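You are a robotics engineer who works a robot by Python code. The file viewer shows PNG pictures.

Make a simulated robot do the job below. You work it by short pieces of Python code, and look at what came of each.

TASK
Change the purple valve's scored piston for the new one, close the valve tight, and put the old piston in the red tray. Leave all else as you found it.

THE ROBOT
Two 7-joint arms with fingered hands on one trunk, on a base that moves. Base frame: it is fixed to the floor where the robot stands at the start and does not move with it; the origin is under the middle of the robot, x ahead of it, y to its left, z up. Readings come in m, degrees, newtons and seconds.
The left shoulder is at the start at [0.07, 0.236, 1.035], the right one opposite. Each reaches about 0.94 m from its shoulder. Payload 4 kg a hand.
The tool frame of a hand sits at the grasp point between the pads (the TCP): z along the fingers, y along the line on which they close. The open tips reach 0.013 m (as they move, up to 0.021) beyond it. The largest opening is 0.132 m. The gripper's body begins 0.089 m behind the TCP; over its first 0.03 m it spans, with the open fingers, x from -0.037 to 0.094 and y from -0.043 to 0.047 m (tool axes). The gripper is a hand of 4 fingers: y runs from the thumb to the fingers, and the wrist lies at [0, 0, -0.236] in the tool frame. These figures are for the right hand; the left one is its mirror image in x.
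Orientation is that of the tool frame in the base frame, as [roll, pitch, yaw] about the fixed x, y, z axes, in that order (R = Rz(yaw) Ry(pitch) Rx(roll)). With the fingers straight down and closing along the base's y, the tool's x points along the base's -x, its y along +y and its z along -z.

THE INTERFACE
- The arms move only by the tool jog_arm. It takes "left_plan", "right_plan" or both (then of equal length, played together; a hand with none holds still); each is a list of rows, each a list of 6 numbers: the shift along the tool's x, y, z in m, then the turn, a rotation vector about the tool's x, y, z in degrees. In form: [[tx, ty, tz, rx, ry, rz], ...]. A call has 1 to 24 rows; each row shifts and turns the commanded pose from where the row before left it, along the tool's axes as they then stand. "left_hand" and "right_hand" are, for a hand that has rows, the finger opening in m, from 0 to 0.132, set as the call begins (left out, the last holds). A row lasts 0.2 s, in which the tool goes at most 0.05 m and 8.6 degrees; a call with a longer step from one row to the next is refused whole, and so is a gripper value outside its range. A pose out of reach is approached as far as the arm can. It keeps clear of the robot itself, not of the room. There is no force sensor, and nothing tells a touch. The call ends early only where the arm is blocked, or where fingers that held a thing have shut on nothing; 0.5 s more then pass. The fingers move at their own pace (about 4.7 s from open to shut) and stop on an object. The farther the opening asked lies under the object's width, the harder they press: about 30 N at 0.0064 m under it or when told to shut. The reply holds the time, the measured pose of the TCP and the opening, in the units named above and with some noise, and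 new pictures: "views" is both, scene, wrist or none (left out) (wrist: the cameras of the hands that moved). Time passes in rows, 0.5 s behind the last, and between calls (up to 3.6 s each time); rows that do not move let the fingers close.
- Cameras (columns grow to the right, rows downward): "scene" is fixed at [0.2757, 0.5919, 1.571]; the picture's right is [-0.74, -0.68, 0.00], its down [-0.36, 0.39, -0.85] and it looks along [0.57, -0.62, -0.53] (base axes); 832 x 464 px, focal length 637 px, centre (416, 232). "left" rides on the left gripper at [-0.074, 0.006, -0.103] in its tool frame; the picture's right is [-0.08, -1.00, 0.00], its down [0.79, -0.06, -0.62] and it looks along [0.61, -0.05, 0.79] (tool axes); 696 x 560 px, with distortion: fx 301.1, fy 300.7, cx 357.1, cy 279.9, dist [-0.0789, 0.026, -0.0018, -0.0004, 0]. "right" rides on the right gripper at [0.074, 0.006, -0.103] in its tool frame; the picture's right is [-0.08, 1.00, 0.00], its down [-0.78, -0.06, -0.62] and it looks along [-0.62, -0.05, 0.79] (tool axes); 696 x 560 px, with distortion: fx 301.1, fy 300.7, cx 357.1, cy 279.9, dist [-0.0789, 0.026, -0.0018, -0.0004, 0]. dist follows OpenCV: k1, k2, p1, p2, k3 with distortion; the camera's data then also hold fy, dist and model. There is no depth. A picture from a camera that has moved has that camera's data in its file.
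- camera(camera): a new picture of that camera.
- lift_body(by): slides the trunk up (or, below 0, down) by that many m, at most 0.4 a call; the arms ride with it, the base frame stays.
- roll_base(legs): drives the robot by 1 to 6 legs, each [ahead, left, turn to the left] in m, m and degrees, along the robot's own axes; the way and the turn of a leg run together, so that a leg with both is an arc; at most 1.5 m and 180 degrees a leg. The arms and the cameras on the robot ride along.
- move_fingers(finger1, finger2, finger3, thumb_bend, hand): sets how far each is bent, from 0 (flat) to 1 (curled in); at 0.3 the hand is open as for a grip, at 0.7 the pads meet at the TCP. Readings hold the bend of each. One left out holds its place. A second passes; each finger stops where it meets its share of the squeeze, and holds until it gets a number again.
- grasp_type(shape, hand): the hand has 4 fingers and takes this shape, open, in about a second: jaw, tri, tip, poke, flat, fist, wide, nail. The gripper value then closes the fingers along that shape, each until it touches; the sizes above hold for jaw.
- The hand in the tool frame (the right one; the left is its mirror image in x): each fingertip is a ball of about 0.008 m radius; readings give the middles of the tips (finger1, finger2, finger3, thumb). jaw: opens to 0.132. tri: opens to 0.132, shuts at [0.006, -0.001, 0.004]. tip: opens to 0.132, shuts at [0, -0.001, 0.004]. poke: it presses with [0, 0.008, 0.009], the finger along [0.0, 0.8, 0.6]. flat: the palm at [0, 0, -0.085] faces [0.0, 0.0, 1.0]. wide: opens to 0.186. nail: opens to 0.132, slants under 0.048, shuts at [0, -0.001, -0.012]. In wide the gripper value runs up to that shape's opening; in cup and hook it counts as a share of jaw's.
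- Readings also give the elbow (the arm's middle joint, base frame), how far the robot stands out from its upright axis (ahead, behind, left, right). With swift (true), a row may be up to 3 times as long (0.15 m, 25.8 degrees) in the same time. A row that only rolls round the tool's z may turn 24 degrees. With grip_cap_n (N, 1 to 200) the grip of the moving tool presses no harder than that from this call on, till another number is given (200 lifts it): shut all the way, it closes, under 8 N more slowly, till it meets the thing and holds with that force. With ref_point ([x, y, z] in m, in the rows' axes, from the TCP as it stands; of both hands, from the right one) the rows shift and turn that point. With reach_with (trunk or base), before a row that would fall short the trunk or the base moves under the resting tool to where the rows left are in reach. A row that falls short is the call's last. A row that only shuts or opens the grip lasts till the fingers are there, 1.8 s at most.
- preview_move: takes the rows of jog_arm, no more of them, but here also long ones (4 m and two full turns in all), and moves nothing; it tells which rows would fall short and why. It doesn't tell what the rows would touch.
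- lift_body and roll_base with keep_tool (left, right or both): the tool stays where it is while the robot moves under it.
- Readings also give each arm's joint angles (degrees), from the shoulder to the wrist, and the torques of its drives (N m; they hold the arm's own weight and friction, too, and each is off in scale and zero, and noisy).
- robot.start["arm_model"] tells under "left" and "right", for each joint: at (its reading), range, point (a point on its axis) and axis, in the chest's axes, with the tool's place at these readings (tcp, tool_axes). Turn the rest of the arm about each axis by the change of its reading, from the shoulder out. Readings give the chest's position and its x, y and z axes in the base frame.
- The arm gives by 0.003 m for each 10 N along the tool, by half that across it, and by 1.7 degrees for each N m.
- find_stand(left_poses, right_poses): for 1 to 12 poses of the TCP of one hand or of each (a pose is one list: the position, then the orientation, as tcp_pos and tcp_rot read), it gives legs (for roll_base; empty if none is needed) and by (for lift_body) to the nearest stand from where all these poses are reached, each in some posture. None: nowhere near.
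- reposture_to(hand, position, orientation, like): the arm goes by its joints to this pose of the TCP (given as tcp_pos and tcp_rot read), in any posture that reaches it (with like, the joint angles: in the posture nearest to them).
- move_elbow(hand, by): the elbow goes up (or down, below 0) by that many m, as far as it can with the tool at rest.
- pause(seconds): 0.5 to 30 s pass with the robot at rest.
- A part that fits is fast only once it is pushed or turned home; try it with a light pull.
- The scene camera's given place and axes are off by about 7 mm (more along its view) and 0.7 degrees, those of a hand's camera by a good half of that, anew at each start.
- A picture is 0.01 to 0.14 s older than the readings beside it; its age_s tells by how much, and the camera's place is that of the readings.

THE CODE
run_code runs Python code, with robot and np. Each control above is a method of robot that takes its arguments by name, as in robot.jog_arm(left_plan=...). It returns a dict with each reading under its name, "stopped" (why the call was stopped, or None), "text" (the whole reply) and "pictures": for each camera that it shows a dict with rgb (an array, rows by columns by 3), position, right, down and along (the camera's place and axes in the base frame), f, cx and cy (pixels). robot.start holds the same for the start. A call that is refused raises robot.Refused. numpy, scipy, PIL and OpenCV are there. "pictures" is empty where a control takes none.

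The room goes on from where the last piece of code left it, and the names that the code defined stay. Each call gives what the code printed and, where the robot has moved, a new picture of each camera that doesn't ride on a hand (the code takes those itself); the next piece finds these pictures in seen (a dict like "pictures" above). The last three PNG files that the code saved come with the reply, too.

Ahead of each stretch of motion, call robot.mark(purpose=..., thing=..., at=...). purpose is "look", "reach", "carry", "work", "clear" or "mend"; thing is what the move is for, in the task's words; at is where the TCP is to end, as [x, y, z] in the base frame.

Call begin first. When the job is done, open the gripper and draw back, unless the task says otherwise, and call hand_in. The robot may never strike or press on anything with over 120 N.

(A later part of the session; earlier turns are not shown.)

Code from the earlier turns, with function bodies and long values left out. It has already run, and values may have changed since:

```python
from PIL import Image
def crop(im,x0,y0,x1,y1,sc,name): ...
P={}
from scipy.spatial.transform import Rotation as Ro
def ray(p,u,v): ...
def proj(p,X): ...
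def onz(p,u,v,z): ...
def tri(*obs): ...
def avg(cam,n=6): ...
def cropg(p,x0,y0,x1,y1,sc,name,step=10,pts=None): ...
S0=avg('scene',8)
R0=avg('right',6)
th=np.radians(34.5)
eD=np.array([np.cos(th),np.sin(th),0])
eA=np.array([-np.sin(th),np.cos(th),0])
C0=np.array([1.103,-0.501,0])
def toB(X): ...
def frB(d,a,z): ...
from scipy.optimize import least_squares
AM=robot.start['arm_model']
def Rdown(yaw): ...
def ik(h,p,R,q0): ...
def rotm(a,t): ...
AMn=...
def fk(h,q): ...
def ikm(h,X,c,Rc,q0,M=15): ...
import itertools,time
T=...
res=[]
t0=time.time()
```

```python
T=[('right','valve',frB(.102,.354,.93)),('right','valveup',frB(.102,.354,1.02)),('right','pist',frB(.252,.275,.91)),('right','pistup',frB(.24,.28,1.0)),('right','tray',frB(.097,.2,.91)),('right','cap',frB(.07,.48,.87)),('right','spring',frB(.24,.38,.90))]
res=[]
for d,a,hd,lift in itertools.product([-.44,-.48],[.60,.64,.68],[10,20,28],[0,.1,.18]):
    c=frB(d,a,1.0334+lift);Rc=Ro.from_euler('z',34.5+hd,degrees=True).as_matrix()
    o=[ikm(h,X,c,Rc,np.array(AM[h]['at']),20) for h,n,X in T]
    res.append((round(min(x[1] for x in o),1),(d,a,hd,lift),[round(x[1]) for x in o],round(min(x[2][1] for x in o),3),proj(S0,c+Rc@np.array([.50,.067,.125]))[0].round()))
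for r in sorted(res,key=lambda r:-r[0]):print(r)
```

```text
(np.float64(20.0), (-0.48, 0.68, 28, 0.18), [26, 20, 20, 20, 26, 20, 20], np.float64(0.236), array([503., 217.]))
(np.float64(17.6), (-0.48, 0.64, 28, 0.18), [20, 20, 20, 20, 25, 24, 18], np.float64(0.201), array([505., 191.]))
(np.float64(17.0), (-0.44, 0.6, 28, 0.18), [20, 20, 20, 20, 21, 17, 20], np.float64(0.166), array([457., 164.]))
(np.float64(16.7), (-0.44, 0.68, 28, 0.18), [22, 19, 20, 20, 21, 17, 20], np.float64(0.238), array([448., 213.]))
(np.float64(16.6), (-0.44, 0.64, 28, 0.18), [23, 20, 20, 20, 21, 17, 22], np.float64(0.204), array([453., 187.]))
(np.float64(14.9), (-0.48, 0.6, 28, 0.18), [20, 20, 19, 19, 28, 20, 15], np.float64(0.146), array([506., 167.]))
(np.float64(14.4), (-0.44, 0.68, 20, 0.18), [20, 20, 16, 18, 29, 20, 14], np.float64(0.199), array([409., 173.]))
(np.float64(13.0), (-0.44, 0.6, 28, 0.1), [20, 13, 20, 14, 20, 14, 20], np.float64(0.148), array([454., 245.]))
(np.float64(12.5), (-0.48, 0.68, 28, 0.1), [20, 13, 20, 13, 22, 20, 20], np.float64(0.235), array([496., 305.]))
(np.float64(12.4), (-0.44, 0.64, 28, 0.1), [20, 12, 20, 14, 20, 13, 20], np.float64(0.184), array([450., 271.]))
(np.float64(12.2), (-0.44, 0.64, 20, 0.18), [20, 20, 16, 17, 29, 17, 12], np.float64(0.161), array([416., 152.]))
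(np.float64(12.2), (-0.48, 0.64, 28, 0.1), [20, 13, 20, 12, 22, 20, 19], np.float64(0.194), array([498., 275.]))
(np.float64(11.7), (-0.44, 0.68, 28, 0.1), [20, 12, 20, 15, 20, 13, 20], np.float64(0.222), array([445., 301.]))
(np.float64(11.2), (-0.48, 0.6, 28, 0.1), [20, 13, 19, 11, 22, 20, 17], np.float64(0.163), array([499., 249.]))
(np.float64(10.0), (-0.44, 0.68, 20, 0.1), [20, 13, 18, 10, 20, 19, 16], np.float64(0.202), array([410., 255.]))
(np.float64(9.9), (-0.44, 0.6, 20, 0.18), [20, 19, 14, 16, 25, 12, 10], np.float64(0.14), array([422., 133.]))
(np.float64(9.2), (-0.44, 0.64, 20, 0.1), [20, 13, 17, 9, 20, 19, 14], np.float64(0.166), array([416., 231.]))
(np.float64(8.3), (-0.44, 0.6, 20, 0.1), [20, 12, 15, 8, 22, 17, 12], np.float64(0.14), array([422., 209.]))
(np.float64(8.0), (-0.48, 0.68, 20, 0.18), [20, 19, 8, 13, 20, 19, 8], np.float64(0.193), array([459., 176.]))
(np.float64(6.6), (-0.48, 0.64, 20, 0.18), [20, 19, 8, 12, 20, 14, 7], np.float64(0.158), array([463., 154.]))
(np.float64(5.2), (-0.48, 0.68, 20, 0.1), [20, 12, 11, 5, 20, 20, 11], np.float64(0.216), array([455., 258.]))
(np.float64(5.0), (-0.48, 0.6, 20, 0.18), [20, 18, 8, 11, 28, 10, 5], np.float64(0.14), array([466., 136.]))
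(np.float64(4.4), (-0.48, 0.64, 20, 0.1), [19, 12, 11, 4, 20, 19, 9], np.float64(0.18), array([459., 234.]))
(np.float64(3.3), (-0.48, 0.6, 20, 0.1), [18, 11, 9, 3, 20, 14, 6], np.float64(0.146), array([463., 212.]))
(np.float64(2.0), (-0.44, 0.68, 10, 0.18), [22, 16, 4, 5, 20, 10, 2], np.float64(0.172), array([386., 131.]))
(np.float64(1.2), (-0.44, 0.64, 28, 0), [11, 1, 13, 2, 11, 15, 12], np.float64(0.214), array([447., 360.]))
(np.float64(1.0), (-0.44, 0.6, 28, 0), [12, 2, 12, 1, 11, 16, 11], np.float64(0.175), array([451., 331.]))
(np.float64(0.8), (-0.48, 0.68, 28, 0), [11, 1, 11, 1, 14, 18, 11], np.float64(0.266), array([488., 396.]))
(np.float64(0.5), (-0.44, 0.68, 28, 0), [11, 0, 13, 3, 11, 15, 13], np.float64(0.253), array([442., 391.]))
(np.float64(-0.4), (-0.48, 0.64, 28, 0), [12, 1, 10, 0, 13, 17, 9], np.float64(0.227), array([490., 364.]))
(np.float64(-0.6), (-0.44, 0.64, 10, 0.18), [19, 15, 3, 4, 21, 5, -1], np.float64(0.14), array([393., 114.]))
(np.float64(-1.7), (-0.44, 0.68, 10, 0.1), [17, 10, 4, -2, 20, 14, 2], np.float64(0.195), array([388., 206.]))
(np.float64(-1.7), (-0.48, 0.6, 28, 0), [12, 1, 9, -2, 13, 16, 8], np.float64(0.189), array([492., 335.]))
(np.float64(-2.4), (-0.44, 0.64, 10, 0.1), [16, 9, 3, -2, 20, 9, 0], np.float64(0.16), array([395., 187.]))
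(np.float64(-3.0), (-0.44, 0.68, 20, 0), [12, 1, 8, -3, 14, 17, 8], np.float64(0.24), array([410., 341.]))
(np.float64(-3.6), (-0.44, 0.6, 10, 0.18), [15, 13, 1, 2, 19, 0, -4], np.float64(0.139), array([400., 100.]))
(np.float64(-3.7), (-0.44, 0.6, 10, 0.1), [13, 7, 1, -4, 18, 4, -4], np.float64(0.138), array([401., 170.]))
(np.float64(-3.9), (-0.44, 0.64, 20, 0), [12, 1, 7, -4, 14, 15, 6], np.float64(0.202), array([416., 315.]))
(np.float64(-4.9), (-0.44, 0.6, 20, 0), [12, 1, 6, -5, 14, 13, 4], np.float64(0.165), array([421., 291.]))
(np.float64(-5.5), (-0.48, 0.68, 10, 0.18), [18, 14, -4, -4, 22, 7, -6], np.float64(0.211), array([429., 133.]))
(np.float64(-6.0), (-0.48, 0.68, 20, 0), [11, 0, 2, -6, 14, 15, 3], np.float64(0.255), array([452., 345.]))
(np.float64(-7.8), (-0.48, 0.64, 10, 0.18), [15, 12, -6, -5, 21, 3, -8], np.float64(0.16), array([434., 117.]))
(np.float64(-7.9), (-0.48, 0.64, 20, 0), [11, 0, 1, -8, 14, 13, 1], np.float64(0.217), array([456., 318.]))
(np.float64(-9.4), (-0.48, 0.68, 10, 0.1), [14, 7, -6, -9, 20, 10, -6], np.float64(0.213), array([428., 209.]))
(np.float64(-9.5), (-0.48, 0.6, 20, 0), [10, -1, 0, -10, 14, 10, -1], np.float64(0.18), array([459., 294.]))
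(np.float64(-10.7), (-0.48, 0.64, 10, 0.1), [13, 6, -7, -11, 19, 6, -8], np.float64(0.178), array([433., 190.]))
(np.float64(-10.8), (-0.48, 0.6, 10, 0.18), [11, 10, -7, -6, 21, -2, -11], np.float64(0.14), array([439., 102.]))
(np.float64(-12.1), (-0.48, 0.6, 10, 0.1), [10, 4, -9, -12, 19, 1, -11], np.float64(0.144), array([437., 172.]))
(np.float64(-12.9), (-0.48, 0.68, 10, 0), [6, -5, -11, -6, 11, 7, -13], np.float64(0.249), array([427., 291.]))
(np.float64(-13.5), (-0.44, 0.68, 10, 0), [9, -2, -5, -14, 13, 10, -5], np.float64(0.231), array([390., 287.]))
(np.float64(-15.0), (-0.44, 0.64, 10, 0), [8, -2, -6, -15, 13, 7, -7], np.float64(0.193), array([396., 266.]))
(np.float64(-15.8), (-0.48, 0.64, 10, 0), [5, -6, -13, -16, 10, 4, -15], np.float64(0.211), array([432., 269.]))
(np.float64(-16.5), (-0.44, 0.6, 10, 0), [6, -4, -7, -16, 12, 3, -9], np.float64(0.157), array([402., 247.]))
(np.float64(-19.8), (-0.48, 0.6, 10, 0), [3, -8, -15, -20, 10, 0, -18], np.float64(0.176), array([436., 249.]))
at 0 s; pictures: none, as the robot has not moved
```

```python
cropg(P['left'],480,100,696,500,2.5,'a.png',20)
for z in [.75,.8,.85,.9]:
    print(z,toB(onz(P['left'],655,347,z)),toB(onz(P['left'],694,340,z)),toB(onz(P['left'],640,468,z)))
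tg=frB(-.48,.68,0)[:2];t=np.radians(62.5)
def V(t): return np.array([[np.sin(t),-(1-np.cos(t))],[1-np.cos(t),np.sin(t)]])/t
leg=np.linalg.solve(V(t),tg);print(tg,leg)
for f in np.linspace(.1,1,10):
    print(toB(np.r_[V(t*f)@leg*f,0]))
```

```text
0.75 [-0.9684  0.4998  0.75  ] [-0.9851  0.4249  0.75  ] [-1.8179  0.4984  0.75  ]
0.8 [-0.8728  0.5396  0.8   ] [-0.8875  0.4739  0.8   ] [-1.618   0.5383  0.8   ]
0.85 [-0.7773  0.5793  0.85  ] [-0.7899  0.5228  0.85  ] [-1.4181  0.5782  0.85  ]
0.9 [-0.6818  0.619   0.9   ] [-0.6923  0.5717  0.9   ] [-1.2183  0.618   0.9   ]
[ 0.3223 -0.2125] [ 0.1738 -0.3667]
[-0.6295  0.9973  0.    ]
[-0.6293  0.9567  0.    ]
[-0.6248  0.9164  0.    ]
[-0.6158  0.8769  0.    ]
[-0.6026  0.8385  0.    ]
[-0.5853  0.8018  0.    ]
[-0.5642  0.7672  0.    ]
[-0.5393  0.7351  0.    ]
[-0.5112  0.7059  0.    ]
[-0.48  0.68  0.  ]
at 0 s; pictures: a.png
```

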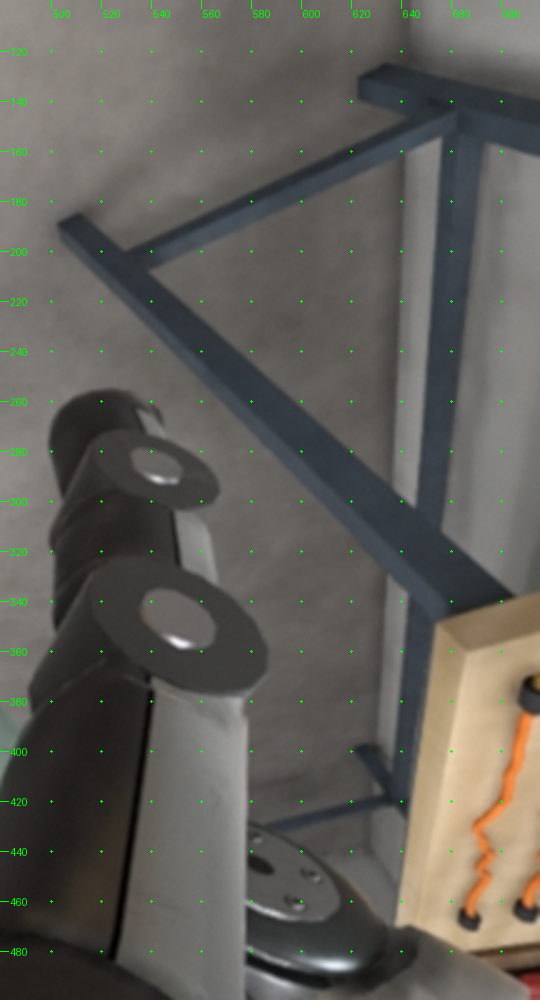

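```python
tg=frB(-.475,.68,0)[:2];t=np.radians(62.5)
R2=lambda a:np.array([[np.cos(a),-np.sin(a)],[np.sin(a),np.cos(a)]])
l1=np.linalg.solve(V(t/2),tg/2);l2=np.linalg.solve(V(t/2),R2(-t/2)@tg/2)
end=np.r_[tg+R2(t)@[.493,-.301],1.19]
robot.mark(purpose='reach',thing='purple valve',at=end.tolist())
r=robot.lift_body(by=0.18);print(r['stopped'])
r=robot.roll_base(legs=[[*l1.tolist(),31.25],[*l2.tolist(),31.25]])
print(r['text']);last=r
R1=avg('right',4);Image.fromarray(R1['rgb']).save('a.png')
```

```text
None
t: 6.3
left_tcp_pos: [0.457, 0.178, 1.235]
left_tcp_rot: [179.9, -0.1, -118.1]
left_width: 0.1316
left_shape: jaw
left_bend: [0.3, 0.3, 0.3, 0.3]
left_fingertips: [[-0.0232, 0.0734, 0.0052], [-0.0001, 0.0747, 0.0049], [0.0229, 0.0742, 0.0055], [0.0003, -0.0765, 0.0037]]
left_joint angles: [151.0, 18.8, -106.4, 103.4, -83.4, 56.7, -100.7]
left_joint torques: [12.45, 1.98, 5.48, -7.64, 0.13, 0.2, -0.03]
left_elbow: [0.1556, 0.1526, 1.5078]
right_tcp_pos: [0.82, 0.0824, 1.1894]
right_tcp_rot: [180.0, -0.1, -118.1]
right_width: 0.1319
right_shape: jaw
right_bend: [0.3, 0.3, 0.3, 0.3]
right_fingertips: [[0.0229, 0.0741, 0.0054], [-0.0001, 0.0734, 0.0047], [-0.0225, 0.0741, 0.0049], [0.0003, -0.0757, 0.0043]]
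right_joint angles: [-23.5, 146.5, 39.5, 98.3, -81.5, 49.3, 43.8]
right_joint torques: [14.88, 5.78, 5.27, -6.3, -0.07, -0.02, 0.02]
right_elbow: [0.7866, -0.2159, 1.4817]
trunk travel left (down, up): [-0.695, 0.245]
robot x, y, heading: [0.3255, -0.2119, 61.9]
stands out: [0.547, 0.288, 0.386, 0.495]
chest position: [0.3264, -0.2084, 1.2153]
chest axes: [[0.4711, 0.8821, -0.0022], [-0.8821, 0.4711, -0.0003], [0.0008, 0.0021, 1.0]]
at 6 s; pictures: scene, a.png
```

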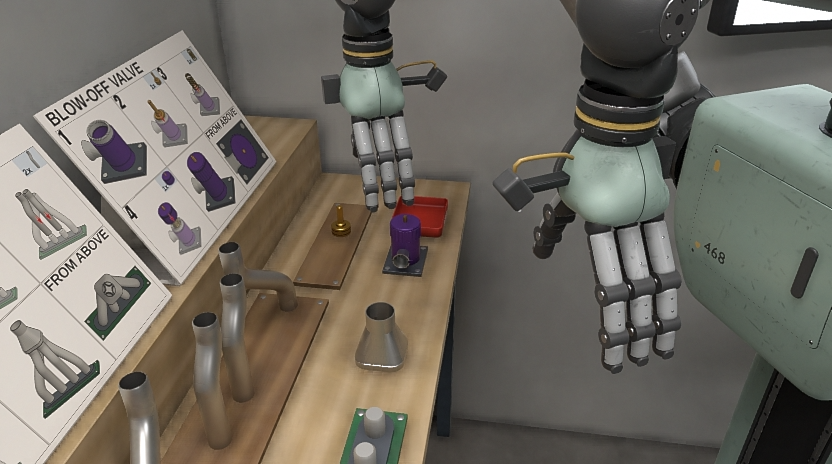

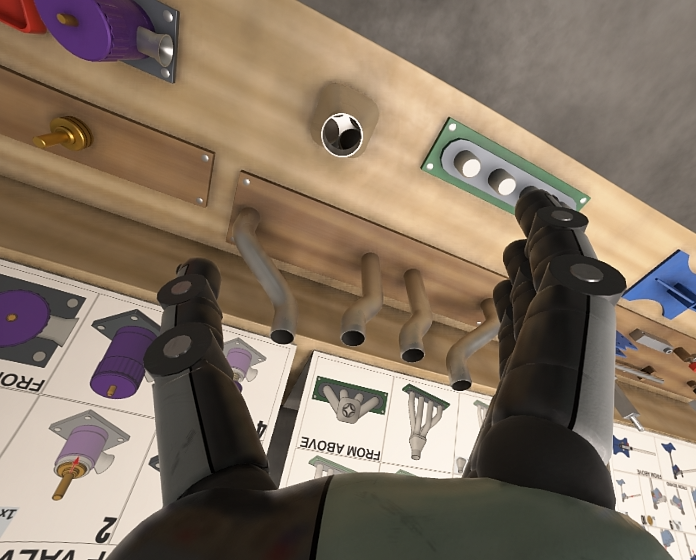

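```python
cropg(R1,20,0,230,215,5,'a.png')
Image.fromarray(R1['rgb'][250:560,0:300][::-1,::-1]).resize((1050,1085),Image.BICUBIC).save('b.png')
```

```text
at 6 s; pictures: a.png, b.png
```

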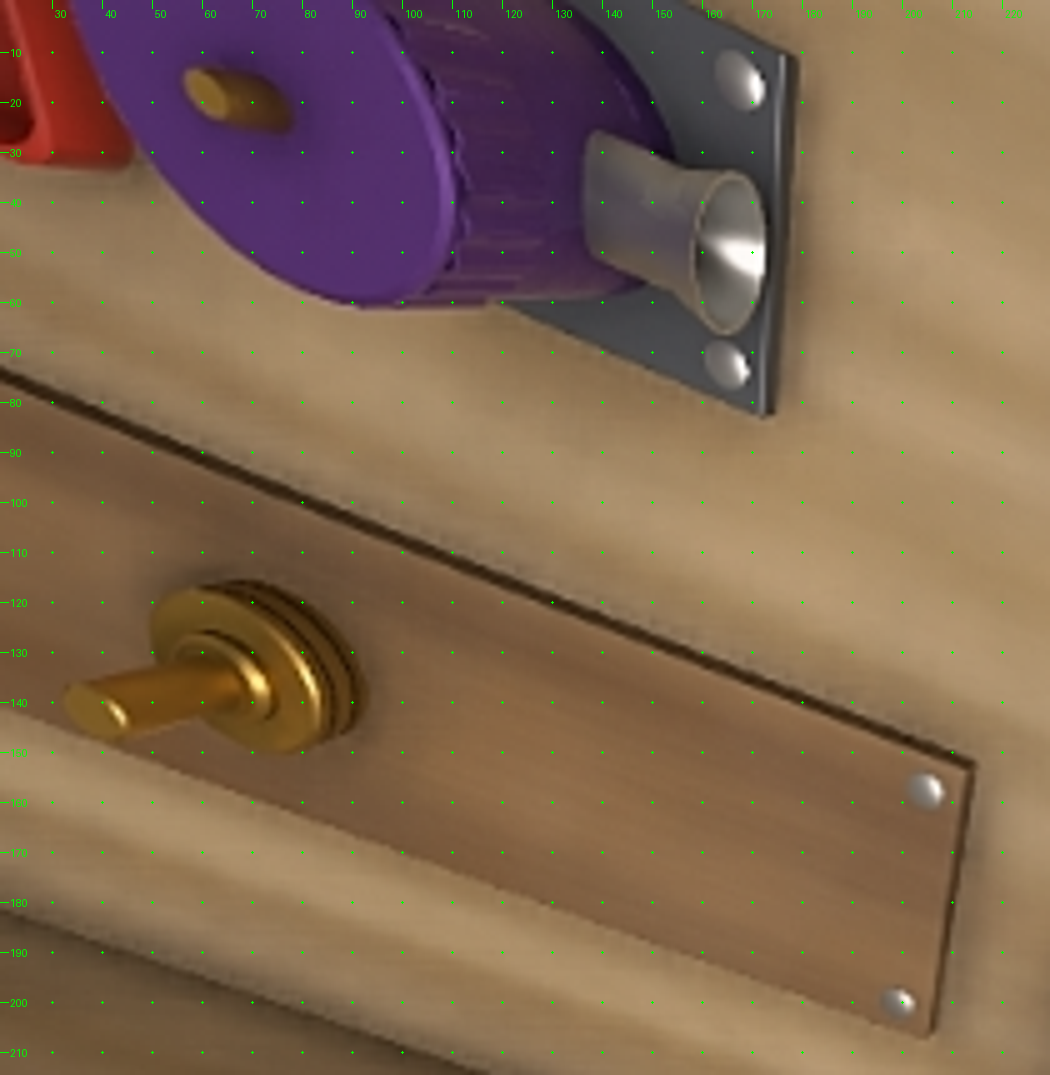

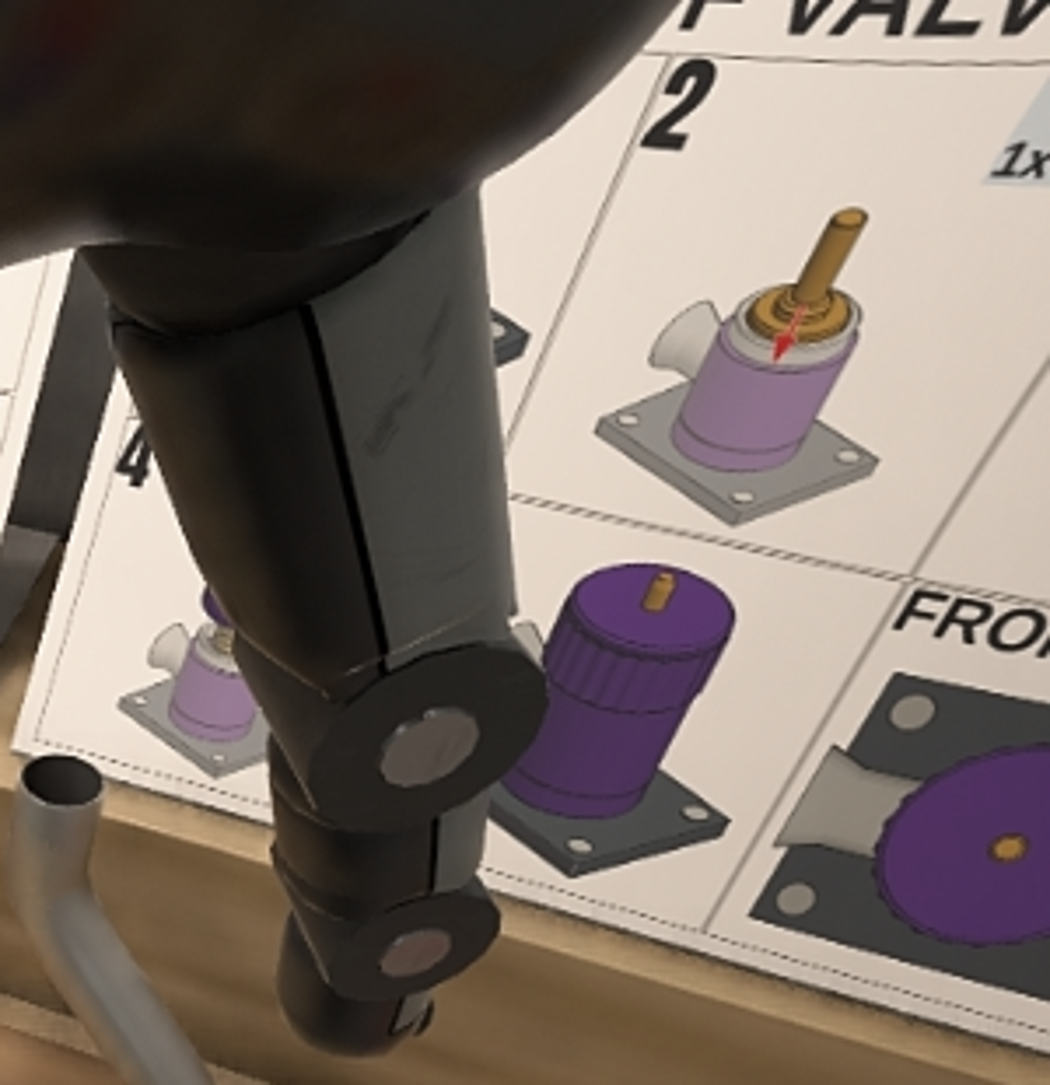

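```python
print('s2',tri((R1,167.5,15.5),(R0,471.3,418.2)),tri((R1,167.5,15.5),(S0,417.2,269.8)))
print('nip',tri((R1,60.5,18.3),(S0,404.5,215.2)))
print('stem',tri((R1,38.7,141.8),(S0,339,206.3)))
print('s3',onz(R1,165,72.5,.862),'b4',onz(R1,204.5,157.5,.862),'b3',onz(R1,199,199.7,.862))
for z in [.94,.95,.96]: print(onz(R1,60.5,18.3,z),onz(R1,38.7,141.8,z-.03))
def pose(r): return np.array(r['right_tcp_pos']),Ro.from_euler('xyz',r['right_tcp_rot'],degrees=True).as_matrix()
def meas(n=6):
    rs=[robot.camera(camera='right')['pictures']['right'] for _ in range(n)]
    return rs
rs=meas(6)
for p in rs: print(p['position'],p['along'])
print(robot.camera(camera='right').keys())
def rows_for(p0,R0_,wps):
    rows=[];p=np.array(p0,float);R=R0_.copy()
    for pn,Rn in wps:
        rows.append([*(R.T@(np.array(pn)-p)),*Ro.from_matrix(R.T@Rn).as_rotvec(degrees=True)]);p=np.array(pn,float);R=Rn
    return [[float(x) for x in r] for r in rows]
# heading h = direction in which the hand camera looks (deg, base frame)
Rh=lambda h:Rdown(h+180)
p0,Rr=pose(last)
tgt=np.array([.984,-.151,1.02]);n=12
wps=[(p0+(tgt-p0)*f,Rh(61.9+(-35-61.9)*f)) for f in np.arange(1,n+1)/n]
print(robot.preview_move(right_plan=rows_for(p0,Rr,wps))['text'])
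c=np.array(last['chest position']);Rc=np.array(last['chest axes']).T
print(ik('right',Rc.T@(np.array([.984,-.151,.93])-c),Rc.T@Rh(-35),np.array(last['right_joint angles'])))
print(ikm('right',np.array([.984,-.151,.93]),c,Rc,np.array(last['right_joint angles']),20))
```

```text
s2 (array([ 0.9426, -0.1298,  0.854 ]), [0.0032, 0.0032]) (array([ 0.9281, -0.1189,  0.8825]), [0.0026, 0.0026])
nip (array([ 0.9687, -0.1307,  0.9789]), [0.0013, 0.0013])
stem (array([ 1.1234, -0.1094,  0.9455]), [0.0012, 0.0012])
s3 [ 0.9855 -0.0924  0.862 ] b4 [1.0241 0.004  0.862 ] b3 [1.0811 0.042  0.862 ]
[ 0.9934 -0.1487  0.94  ] [ 1.1568 -0.1229  0.91  ]
[ 0.9874 -0.1439  0.95  ] [ 1.1469 -0.1191  0.92  ]
[ 0.9813 -0.1391  0.96  ] [ 1.1371 -0.1154  0.93  ]
[0.7799 0.02   1.2928] [ 0.3309  0.5192 -0.788 ]
[0.7799 0.02   1.2928] [ 0.3309  0.5192 -0.788 ]
[0.7799 0.02   1.2928] [ 0.3309  0.5192 -0.788 ]
[0.7799 0.02   1.2928] [ 0.3309  0.5192 -0.788 ]
[0.7799 0.02   1.2928] [ 0.3309  0.5192 -0.788 ]
[0.7799 0.02   1.2928] [ 0.3309  0.5192 -0.788 ]
dict_keys(['stopped', 'text', 'taken', 'pictures'])
every row is in reach
right fingertips at the last pose, as now bent (base frame): [[1.008, -0.078, 1.016], [1.027, -0.091, 1.016], [1.046, -0.104, 1.016], [0.941, -0.213, 1.016]]
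(array([ -2.2509, 118.8258, -21.4204, 111.1847, -57.7071,  18.7625,
       118.5273]), np.float64(0.0018583346234881694))
(array([ -2.3985, 118.74  , -21.1899, 111.0795, -57.9542,  18.785 ]), np.float64(26.045843577439513), array([-0.1325,  0.2447,  1.372 ]))
at 6 s; pictures: scene
```

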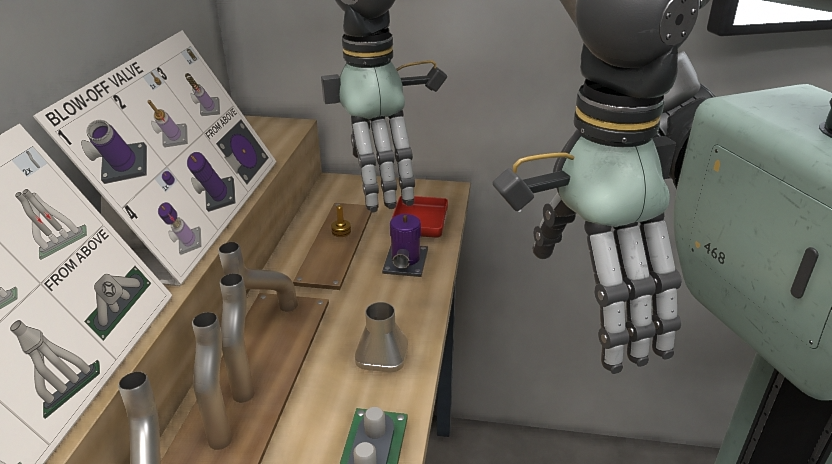

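```python
LOG=[]
cmd={'p':pose(last)[0].copy(),'R':pose(last)[1].copy(),'h':61.9}
def show(r):
    print('t',r['t'],'stop',r['stopped'],'pos',r['right_tcp_pos'],'rot',r['right_tcp_rot'],'w',r['right_width'],'\n q',r['right_joint angles'],'tq',r['right_joint torques'],'\n bend',r['right_bend'],'elbowB',toB(r['right_elbow']),'cmd',cmd['p'],round(cmd['h'],1),'chest z',r['chest position'][2])
def play(wps,grip=None,cap=None,quiet=False):
    """wps: list of (p,h)"""
    global last
    kw={}
    if grip is not None: kw['right_hand']=float(grip)
    if cap is not None: kw['grip_cap_n']=cap
    W=[(np.array(p,float),Rh(h)) for p,h in wps]
    r=robot.jog_arm(right_plan=rows_for(cmd['p'],cmd['R'],W),**kw)
    cmd.update(p=W[-1][0],R=W[-1][1],h=wps[-1][1]);last=r;LOG.append((dict(cmd),r))
    if not quiet: show(r)
    if r['stopped']: print(r['text'])
    return r
def prof(n):
    if n<3: return np.arange(1,n+1)/n
    v=np.ones(n);k=min(2,n//3)
    for i in range(k): v[i]=v[-1-i]=(i+1)/(k+1)
    return np.cumsum(v)/v.sum()
def line(p,h=None,step=.035,astep=8.,p0=None,h0=None):
    p0=cmd['p'] if p0 is None else np.array(p0,float);h0=cmd['h'] if h0 is None else h0
    p=np.array(p,float);h=h0 if h is None else h
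    for n in range(1,200):
        f=prof(n);m=np.diff(np.r_[0,f]).max()
        if m*np.linalg.norm(p-p0)<=step and m*abs(h-h0)<=astep: break
    return [(p0+(p-p0)*x,h0+(h-h0)*x) for x in f]
def snap(n=4,name='w.png'):
    p=avg('right',n);p['tcp'],p['R']=pose(last);p['cmd']=dict(cmd);p['tips']=np.array(last['right_fingertips'])
    if name: Image.fromarray(p['rgb']).save(name)
    return p
R1['tcp'],R1['R']=pose(last);R1['cmd']=dict(cmd)
robot.mark(purpose='reach',thing="purple valve's cap",at=[.985,-.145,.935])
play(line([.965,-.12,1.06],-40),grip=.095)
R2_=snap()
```

```text
t 10.3 stop None pos [0.9646, -0.1191, 1.0601] rot [-179.8, -0.3, 140.1] w 0.0934 
 q [2.9, 129.0, -9.7, 111.5, -68.3, 33.9, 125.4] tq [9.84, 16.57, 7.0, -4.24, -0.16, 0.18, 0.06] 
 bend [0.41, 0.41, 0.41, 0.43] elbowB [-0.1624  0.2723  1.4302] cmd [ 0.965 -0.12   1.06 ] -40.0 chest z 1.2168
at 10 s; pictures: scene, w.png
```

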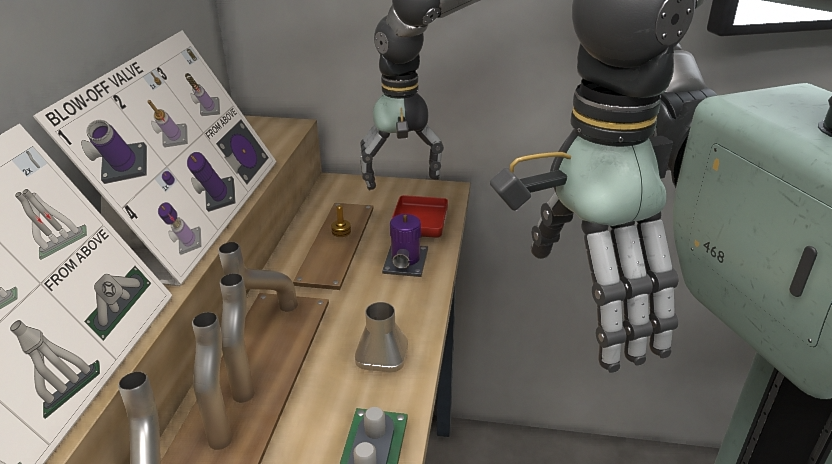

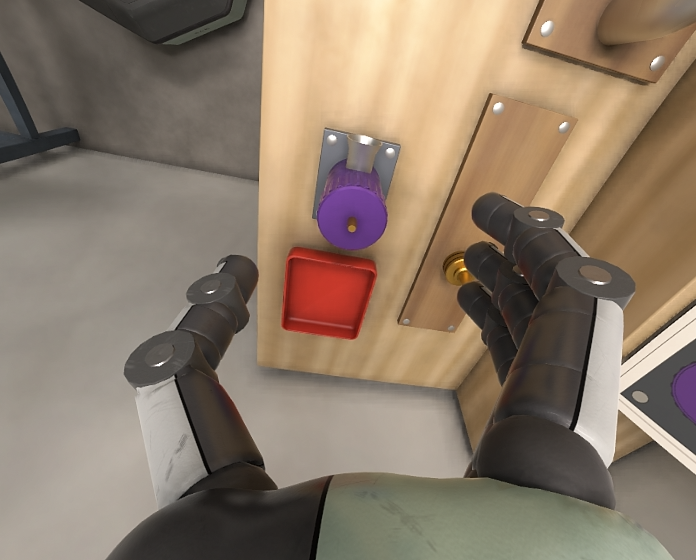

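```python
S2=seen['scene']
cropg(R2_,290,115,420,260,8,'a.png')
cropg(R2_,380,10,680,345,3.5,'b.png',20)
```

```text
at 10 s; pictures: a.png, b.png
```

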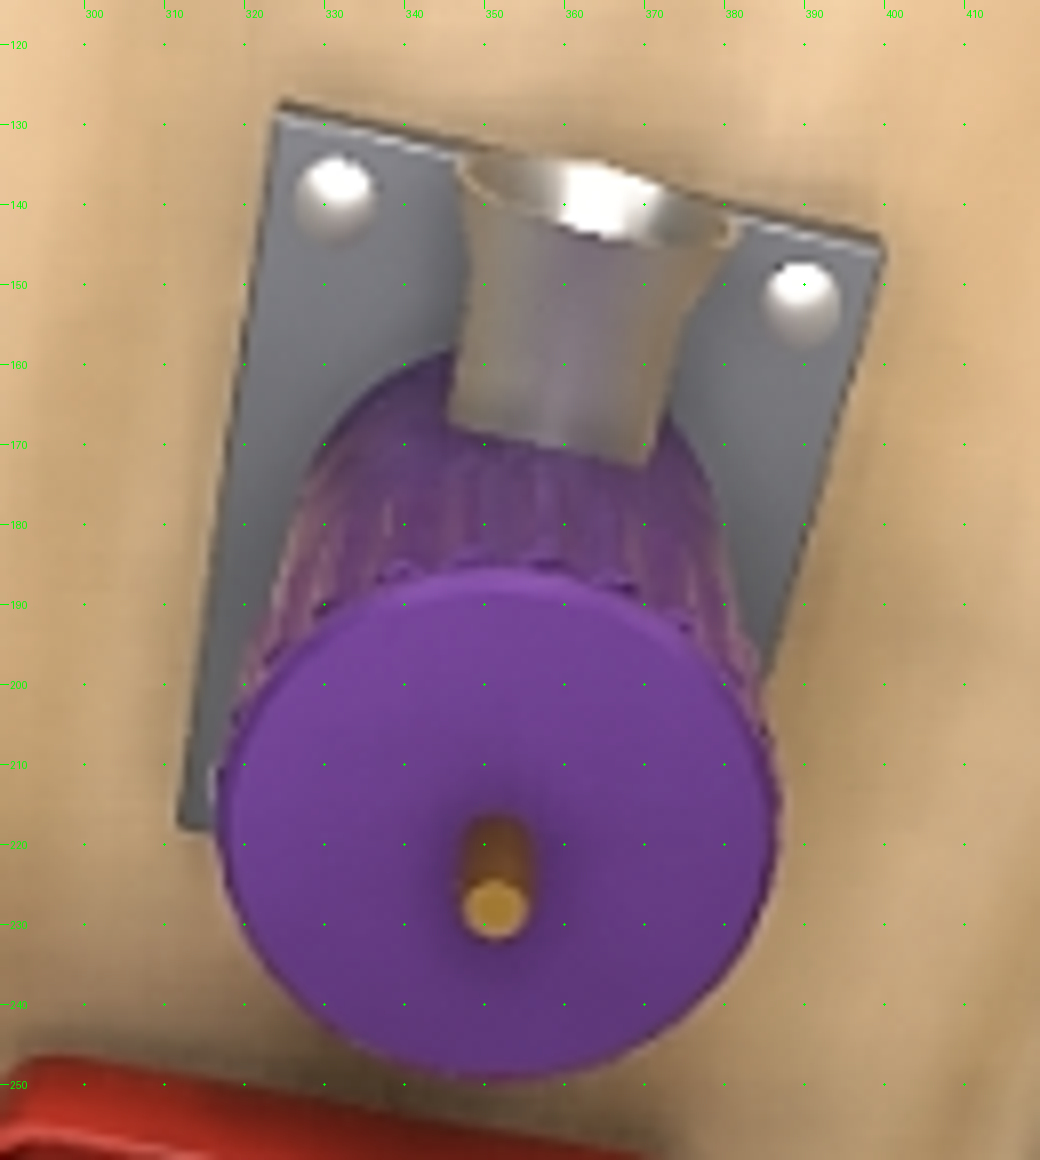

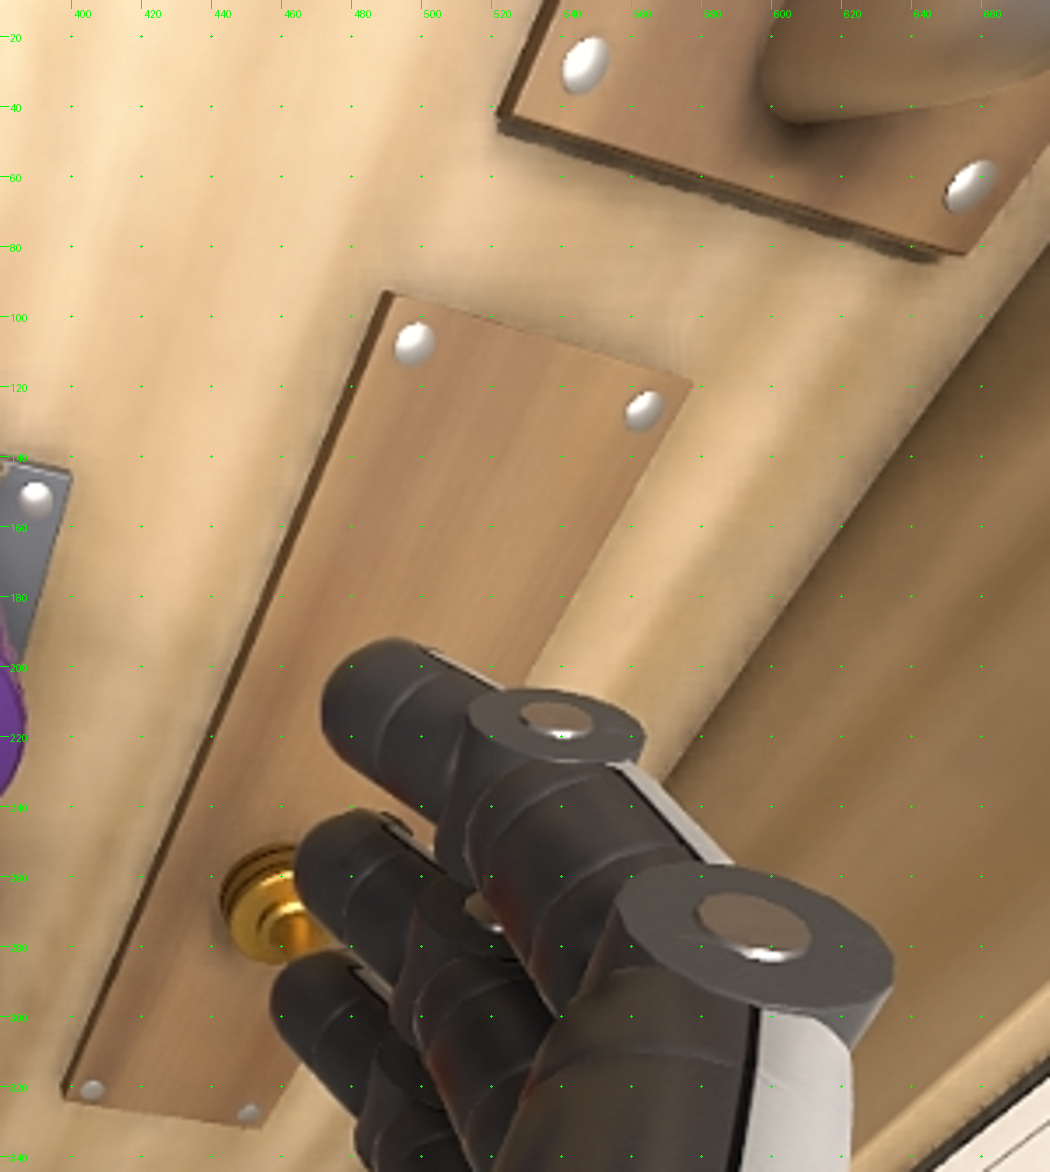

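```python
R0['tcp'],R0['R']=pose(robot.start)
PICS={'S':S0,'R0':R0,'R1':R1,'R2':R2_}
OBS={'S':dict(s1=(422.8,247.5),s2=(417.2,269.8),s3=(387,267.5),b1=(367.7,206.5),b2=(337,204),b3=(299,278.5),b4=(335,281.7),nip=(404.5,215.2),stem=(339,206.3),cor=(469.5,181.8),c1=(319.6,302.2)),
'R0':dict(s1=(432,431.7),s2=(471.3,418.2),b1=(407.5,472),cor=(289.5,456)),
'R1':dict(s2=(167.5,15.5),s3=(165,72.5),b4=(204.5,157.5),b3=(199,199.7),nip=(60.5,18.3),stem=(38.7,141.8)),
'R2':dict(s2=(331.4,139.2),s3=(389.6,152.2),nip=(351.4,228.2),b4=(498,108),b3=(563.5,127),b1=(406,321),b2=(450.7,327.5),c1=(547,28))}
def corr(p,m,e=np.zeros(6)):
    q=dict(p)
    Rt=p.get('R',np.eye(3))
    dR=Ro.from_rotvec(Rt@m[3:]+e[3:]).as_matrix()
    q['position']=p['position']+Rt@m[:3]+e[:3]
    for k in ['right','down','along']: q[k]=dR@p[k]
    return q
LM={}
def BA(verbose=True):
    global mH,mS,LM,EE
    names=sorted({n for o in OBS.values() for n in o if sum(n in oo for oo in OBS.values())>1})
    pk=[k for k in OBS if k!='S']
    X0=[tri(*[(PICS[k],*OBS[k][n]) for k in OBS if n in OBS[k]])[0] for n in names]
    def f(x):
        mH,mS=x[:6],x[6:12];E=x[12:12+6*len(pk)].reshape(-1,6);L=dict(zip(names,x[12+6*len(pk):].reshape(-1,3)))
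        res=[mH[:3]/.003,mH[3:]/np.radians(.35),mS[:3]/.007,mS[3:]/np.radians(.6)]
        for i,k in enumerate(pk):
            s=4 if k=='R0' else 1
            res+= [E[i,:3]/(.0004*s),E[i,3:]/np.radians(.08*s)]
        for k,o in OBS.items():
            q=corr(PICS[k],mS) if k=='S' else corr(PICS[k],mH,E[pk.index(k)])
            ns=[n for n in o if n in L]
            res.append(((proj(q,[L[n] for n in ns])-np.array([o[n] for n in ns]))/.4).ravel())
        for g in (['s1','s2','s3','s4'],['b1','b2','b3','b4']):
            z=np.array([L[n][2] for n in g if n in L]);res.append((z-z.mean())/.0002)
        return np.concatenate(res)
    x0=np.r_[np.zeros(12+6*len(pk)),np.ravel(X0)]
    r=least_squares(f,x0,x_scale=.001,diff_step=None)
    x=r.x;mH,mS=x[:6],x[6:12];EE=dict(zip(pk,x[12:12+6*len(pk)].reshape(-1,6)));LM=dict(zip(names,x[12+6*len(pk):].reshape(-1,3)))
    sd=np.sqrt(np.diag(np.linalg.inv(r.jac.T@r.jac)))
    if verbose:
        print('chi2',2*r.cost,'dof',len(r.fun)-len(x));print('mH',mH[:3],np.degrees(mH[3:]),'sd',sd[:3]);print('mS',mS[:3],np.degrees(mS[3:]))
        for n,s in zip(names,sd[12+6*len(pk):].reshape(-1,3)): print(n,LM[n],s)
BA()
q=corr(R2_,mH,EE['R2'])
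for z in np.arange(.935,.962,.005): print(round(z,3),proj(q,[*LM['nip'][:2],z]),np.linalg.norm(onz(q,316.5,215,z)-onz(q,387,215,z)),proj(corr(S0,mS),[*LM['nip'][:2],z]))
```

```text
chi2 6.093555090846426 dof 32
mH [ 0.0042 -0.0005 -0.0003] [ 0.0498  0.0972 -0.0529] sd [0.0014 0.0012 0.0029]
mS [-0.0019  0.0039 -0.0017] [ 0.4329  0.0884 -0.1115]
b1 [ 1.1815 -0.2346  0.8565] [0.0025 0.0018 0.0037]
b2 [ 1.2395 -0.1956  0.8566] [0.0028 0.002  0.0037]
b3 [1.0837 0.0377 0.8566] [0.0018 0.0014 0.0037]
b4 [ 1.0259 -0.0009  0.8566] [0.0015 0.0012 0.0037]
c1 [1.0013 0.0576 0.8564] [0.0014 0.0013 0.0036]
cor [ 1.0972 -0.4923  0.8463] [0.0035 0.0025 0.0038]
nip [ 0.9863 -0.1486  0.9504] [0.0017 0.0013 0.0037]
s1 [ 0.9828 -0.1965  0.8553] [0.0017 0.0014 0.0035]
s2 [ 0.9391 -0.1314  0.8554] [0.0011 0.001  0.0035]
s3 [ 0.9875 -0.0991  0.8553] [0.0013 0.001  0.0035]
stem [ 1.1483 -0.1248  0.9176] [0.0032 0.0018 0.0041]
0.935 [[351.7701 219.3855]] 0.05827697104622247 [[404.6811 222.2438]]
0.94 [[351.6589 222.1267]] 0.057004020124431 [[404.6454 219.9952]]
0.945 [[351.5441 224.9593]] 0.055731069202639365 [[404.6096 217.7365]]
0.95 [[351.4255 227.8879]] 0.05445811828084787 [[404.5736 215.4677]]
0.955 [[351.3029 230.9173]] 0.053185167359056346 [[404.5375 213.1887]]
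0.96 [[351.1761 234.0527]] 0.05191221643726484 [[404.5011 210.8995]]
at 10 s; pictures: none, as the robot has not moved
```

```python
play(line([.9858,-.148,.972],-80))
R3=snap()
cropg(R3,270,90,440,320,5,'a.png')
```

```text
t 12.4 stop None pos [0.9869, -0.1495, 0.9724] rot [-179.8, -0.1, 100.2] w 0.0934 
 q [5.0, 117.6, -18.4, 110.6, -68.0, 21.4, 160.9] tq [9.64, 18.9, 7.25, -3.09, -0.05, -0.02, -0.08] 
 bend [0.41, 0.41, 0.41, 0.43] elbowB [-0.1464  0.2358  1.3697] cmd [ 0.9858 -0.148   0.972 ] -80.0 chest z 1.2149
at 12 s; pictures: scene, w.png, a.png
```

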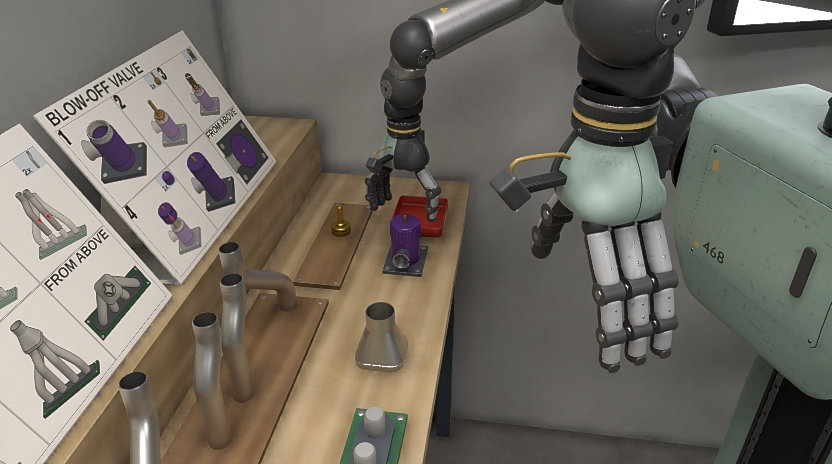

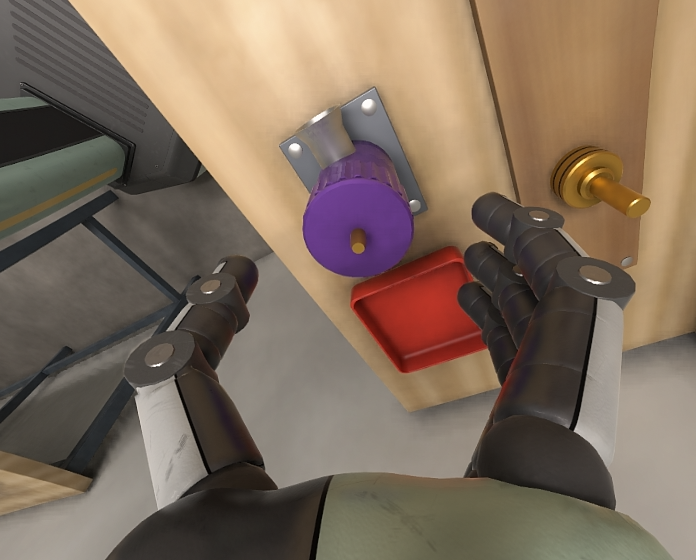

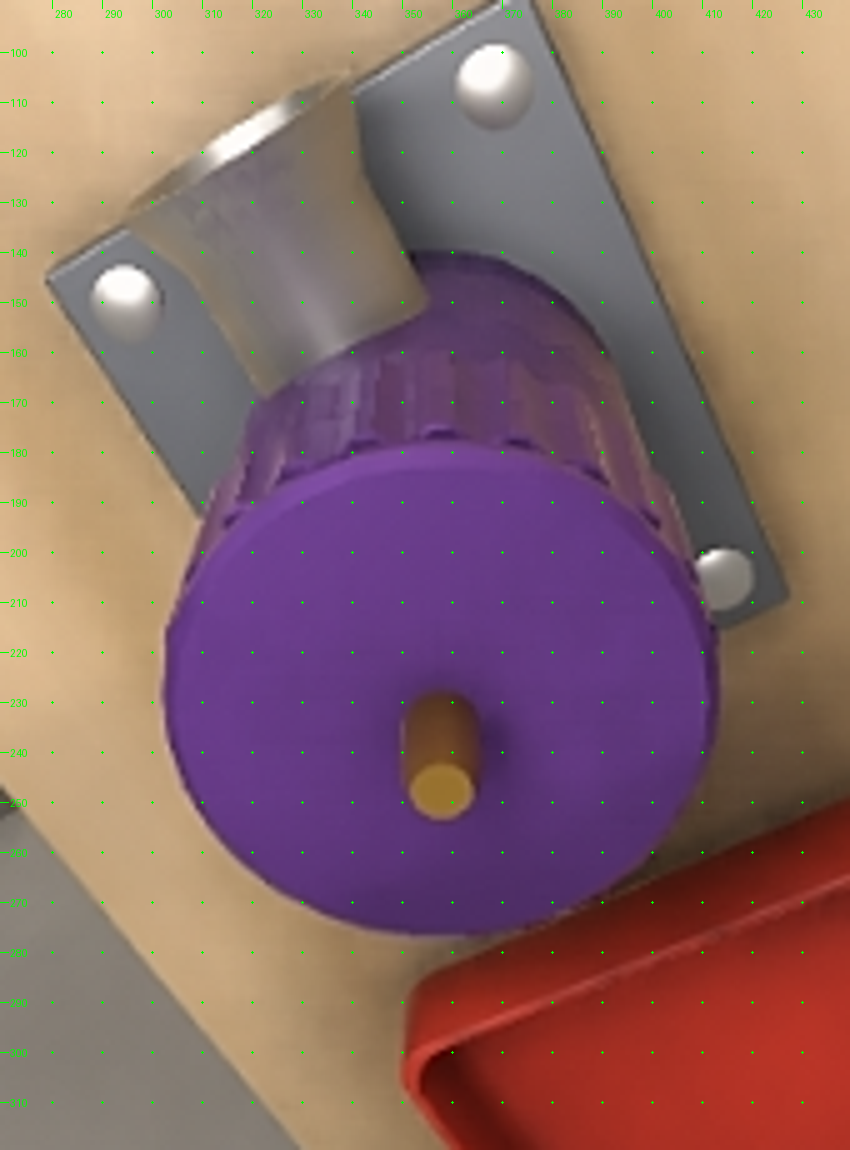

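```python
PICS['R3']=R3
OBS['R3']=dict(s2=(294.8,150.3),s3=(368.5,106.8),nip=(357.8,247.8),stem=(638.3,207),b2=(627.5,261.5))
BA()
def ballpts(q,c,r,n=40):
    d=c-q['position'];D=np.linalg.norm(d);d/=D;a=np.cross(d,[0,0,1.]);a/=np.linalg.norm(a);b=np.cross(d,a)
    t=np.linspace(0,2*np.pi,n,endpoint=False);rr=r/np.sqrt(1-(r/D)**2)
    return proj(q,c+rr*(np.outer(np.cos(t),a)+np.outer(np.sin(t),b)))
def circ(c,r,n=60):
    t=np.linspace(0,2*np.pi,n,endpoint=False);return np.array(c)+r*np.stack([np.cos(t),np.sin(t),0*t],1)
q=corr(R3,mH)
pts=np.vstack([ballpts(q,R3['tcp']+R3['R']@t,.008) for t in R3['tips']])
print(R3['tips'],R3['R'].T@(R3['position']-R3['tcp']))
cropg(R3,440,130,670,330,5,'a.png',pts=pts)
cropg(R3,190,230,290,330,6,'b.png',pts=pts)
```

```text
chi2 15.672220333178554 dof 42
mH [ 0.0039 -0.0005  0.0001] [-0.013   0.1598 -0.1364] sd [0.0009 0.0008 0.0028]
mS [-0.0034  0.0035  0.0003] [0.4551 0.19   0.0251]
b1 [ 1.1817 -0.2335  0.8557] [0.0019 0.0014 0.0033]
b2 [ 1.2399 -0.1941  0.8558] [0.002  0.0016 0.0033]
b3 [1.0835 0.0387 0.8558] [0.0012 0.0011 0.0033]
b4 [ 1.0257 -0.0001  0.8558] [0.001  0.0009 0.0033]
c1 [1.001  0.0584 0.8558] [0.001  0.001  0.0033]
cor [ 1.0979 -0.4916  0.8456] [0.0032 0.0022 0.0035]
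nip [ 0.9857 -0.1474  0.9511] [0.0008 0.0008 0.0031]
s1 [ 0.9829 -0.196   0.8547] [0.0013 0.0011 0.0031]
s2 [ 0.9391 -0.1309  0.8547] [0.0006 0.0007 0.0031]
s3 [ 0.9874 -0.0986  0.8547] [0.0007 0.0007 0.0031]
stem [ 1.1472 -0.1229  0.9178] [0.0023 0.0014 0.0036]
[[ 0.0228  0.055   0.005 ]
 [ 0.0003  0.0556  0.0052]
 [-0.0231  0.0547  0.0048]
 [-0.0005 -0.0568  0.0043]] [ 0.0752  0.0054 -0.1027]
at 12 s; pictures: a.png, b.png
```

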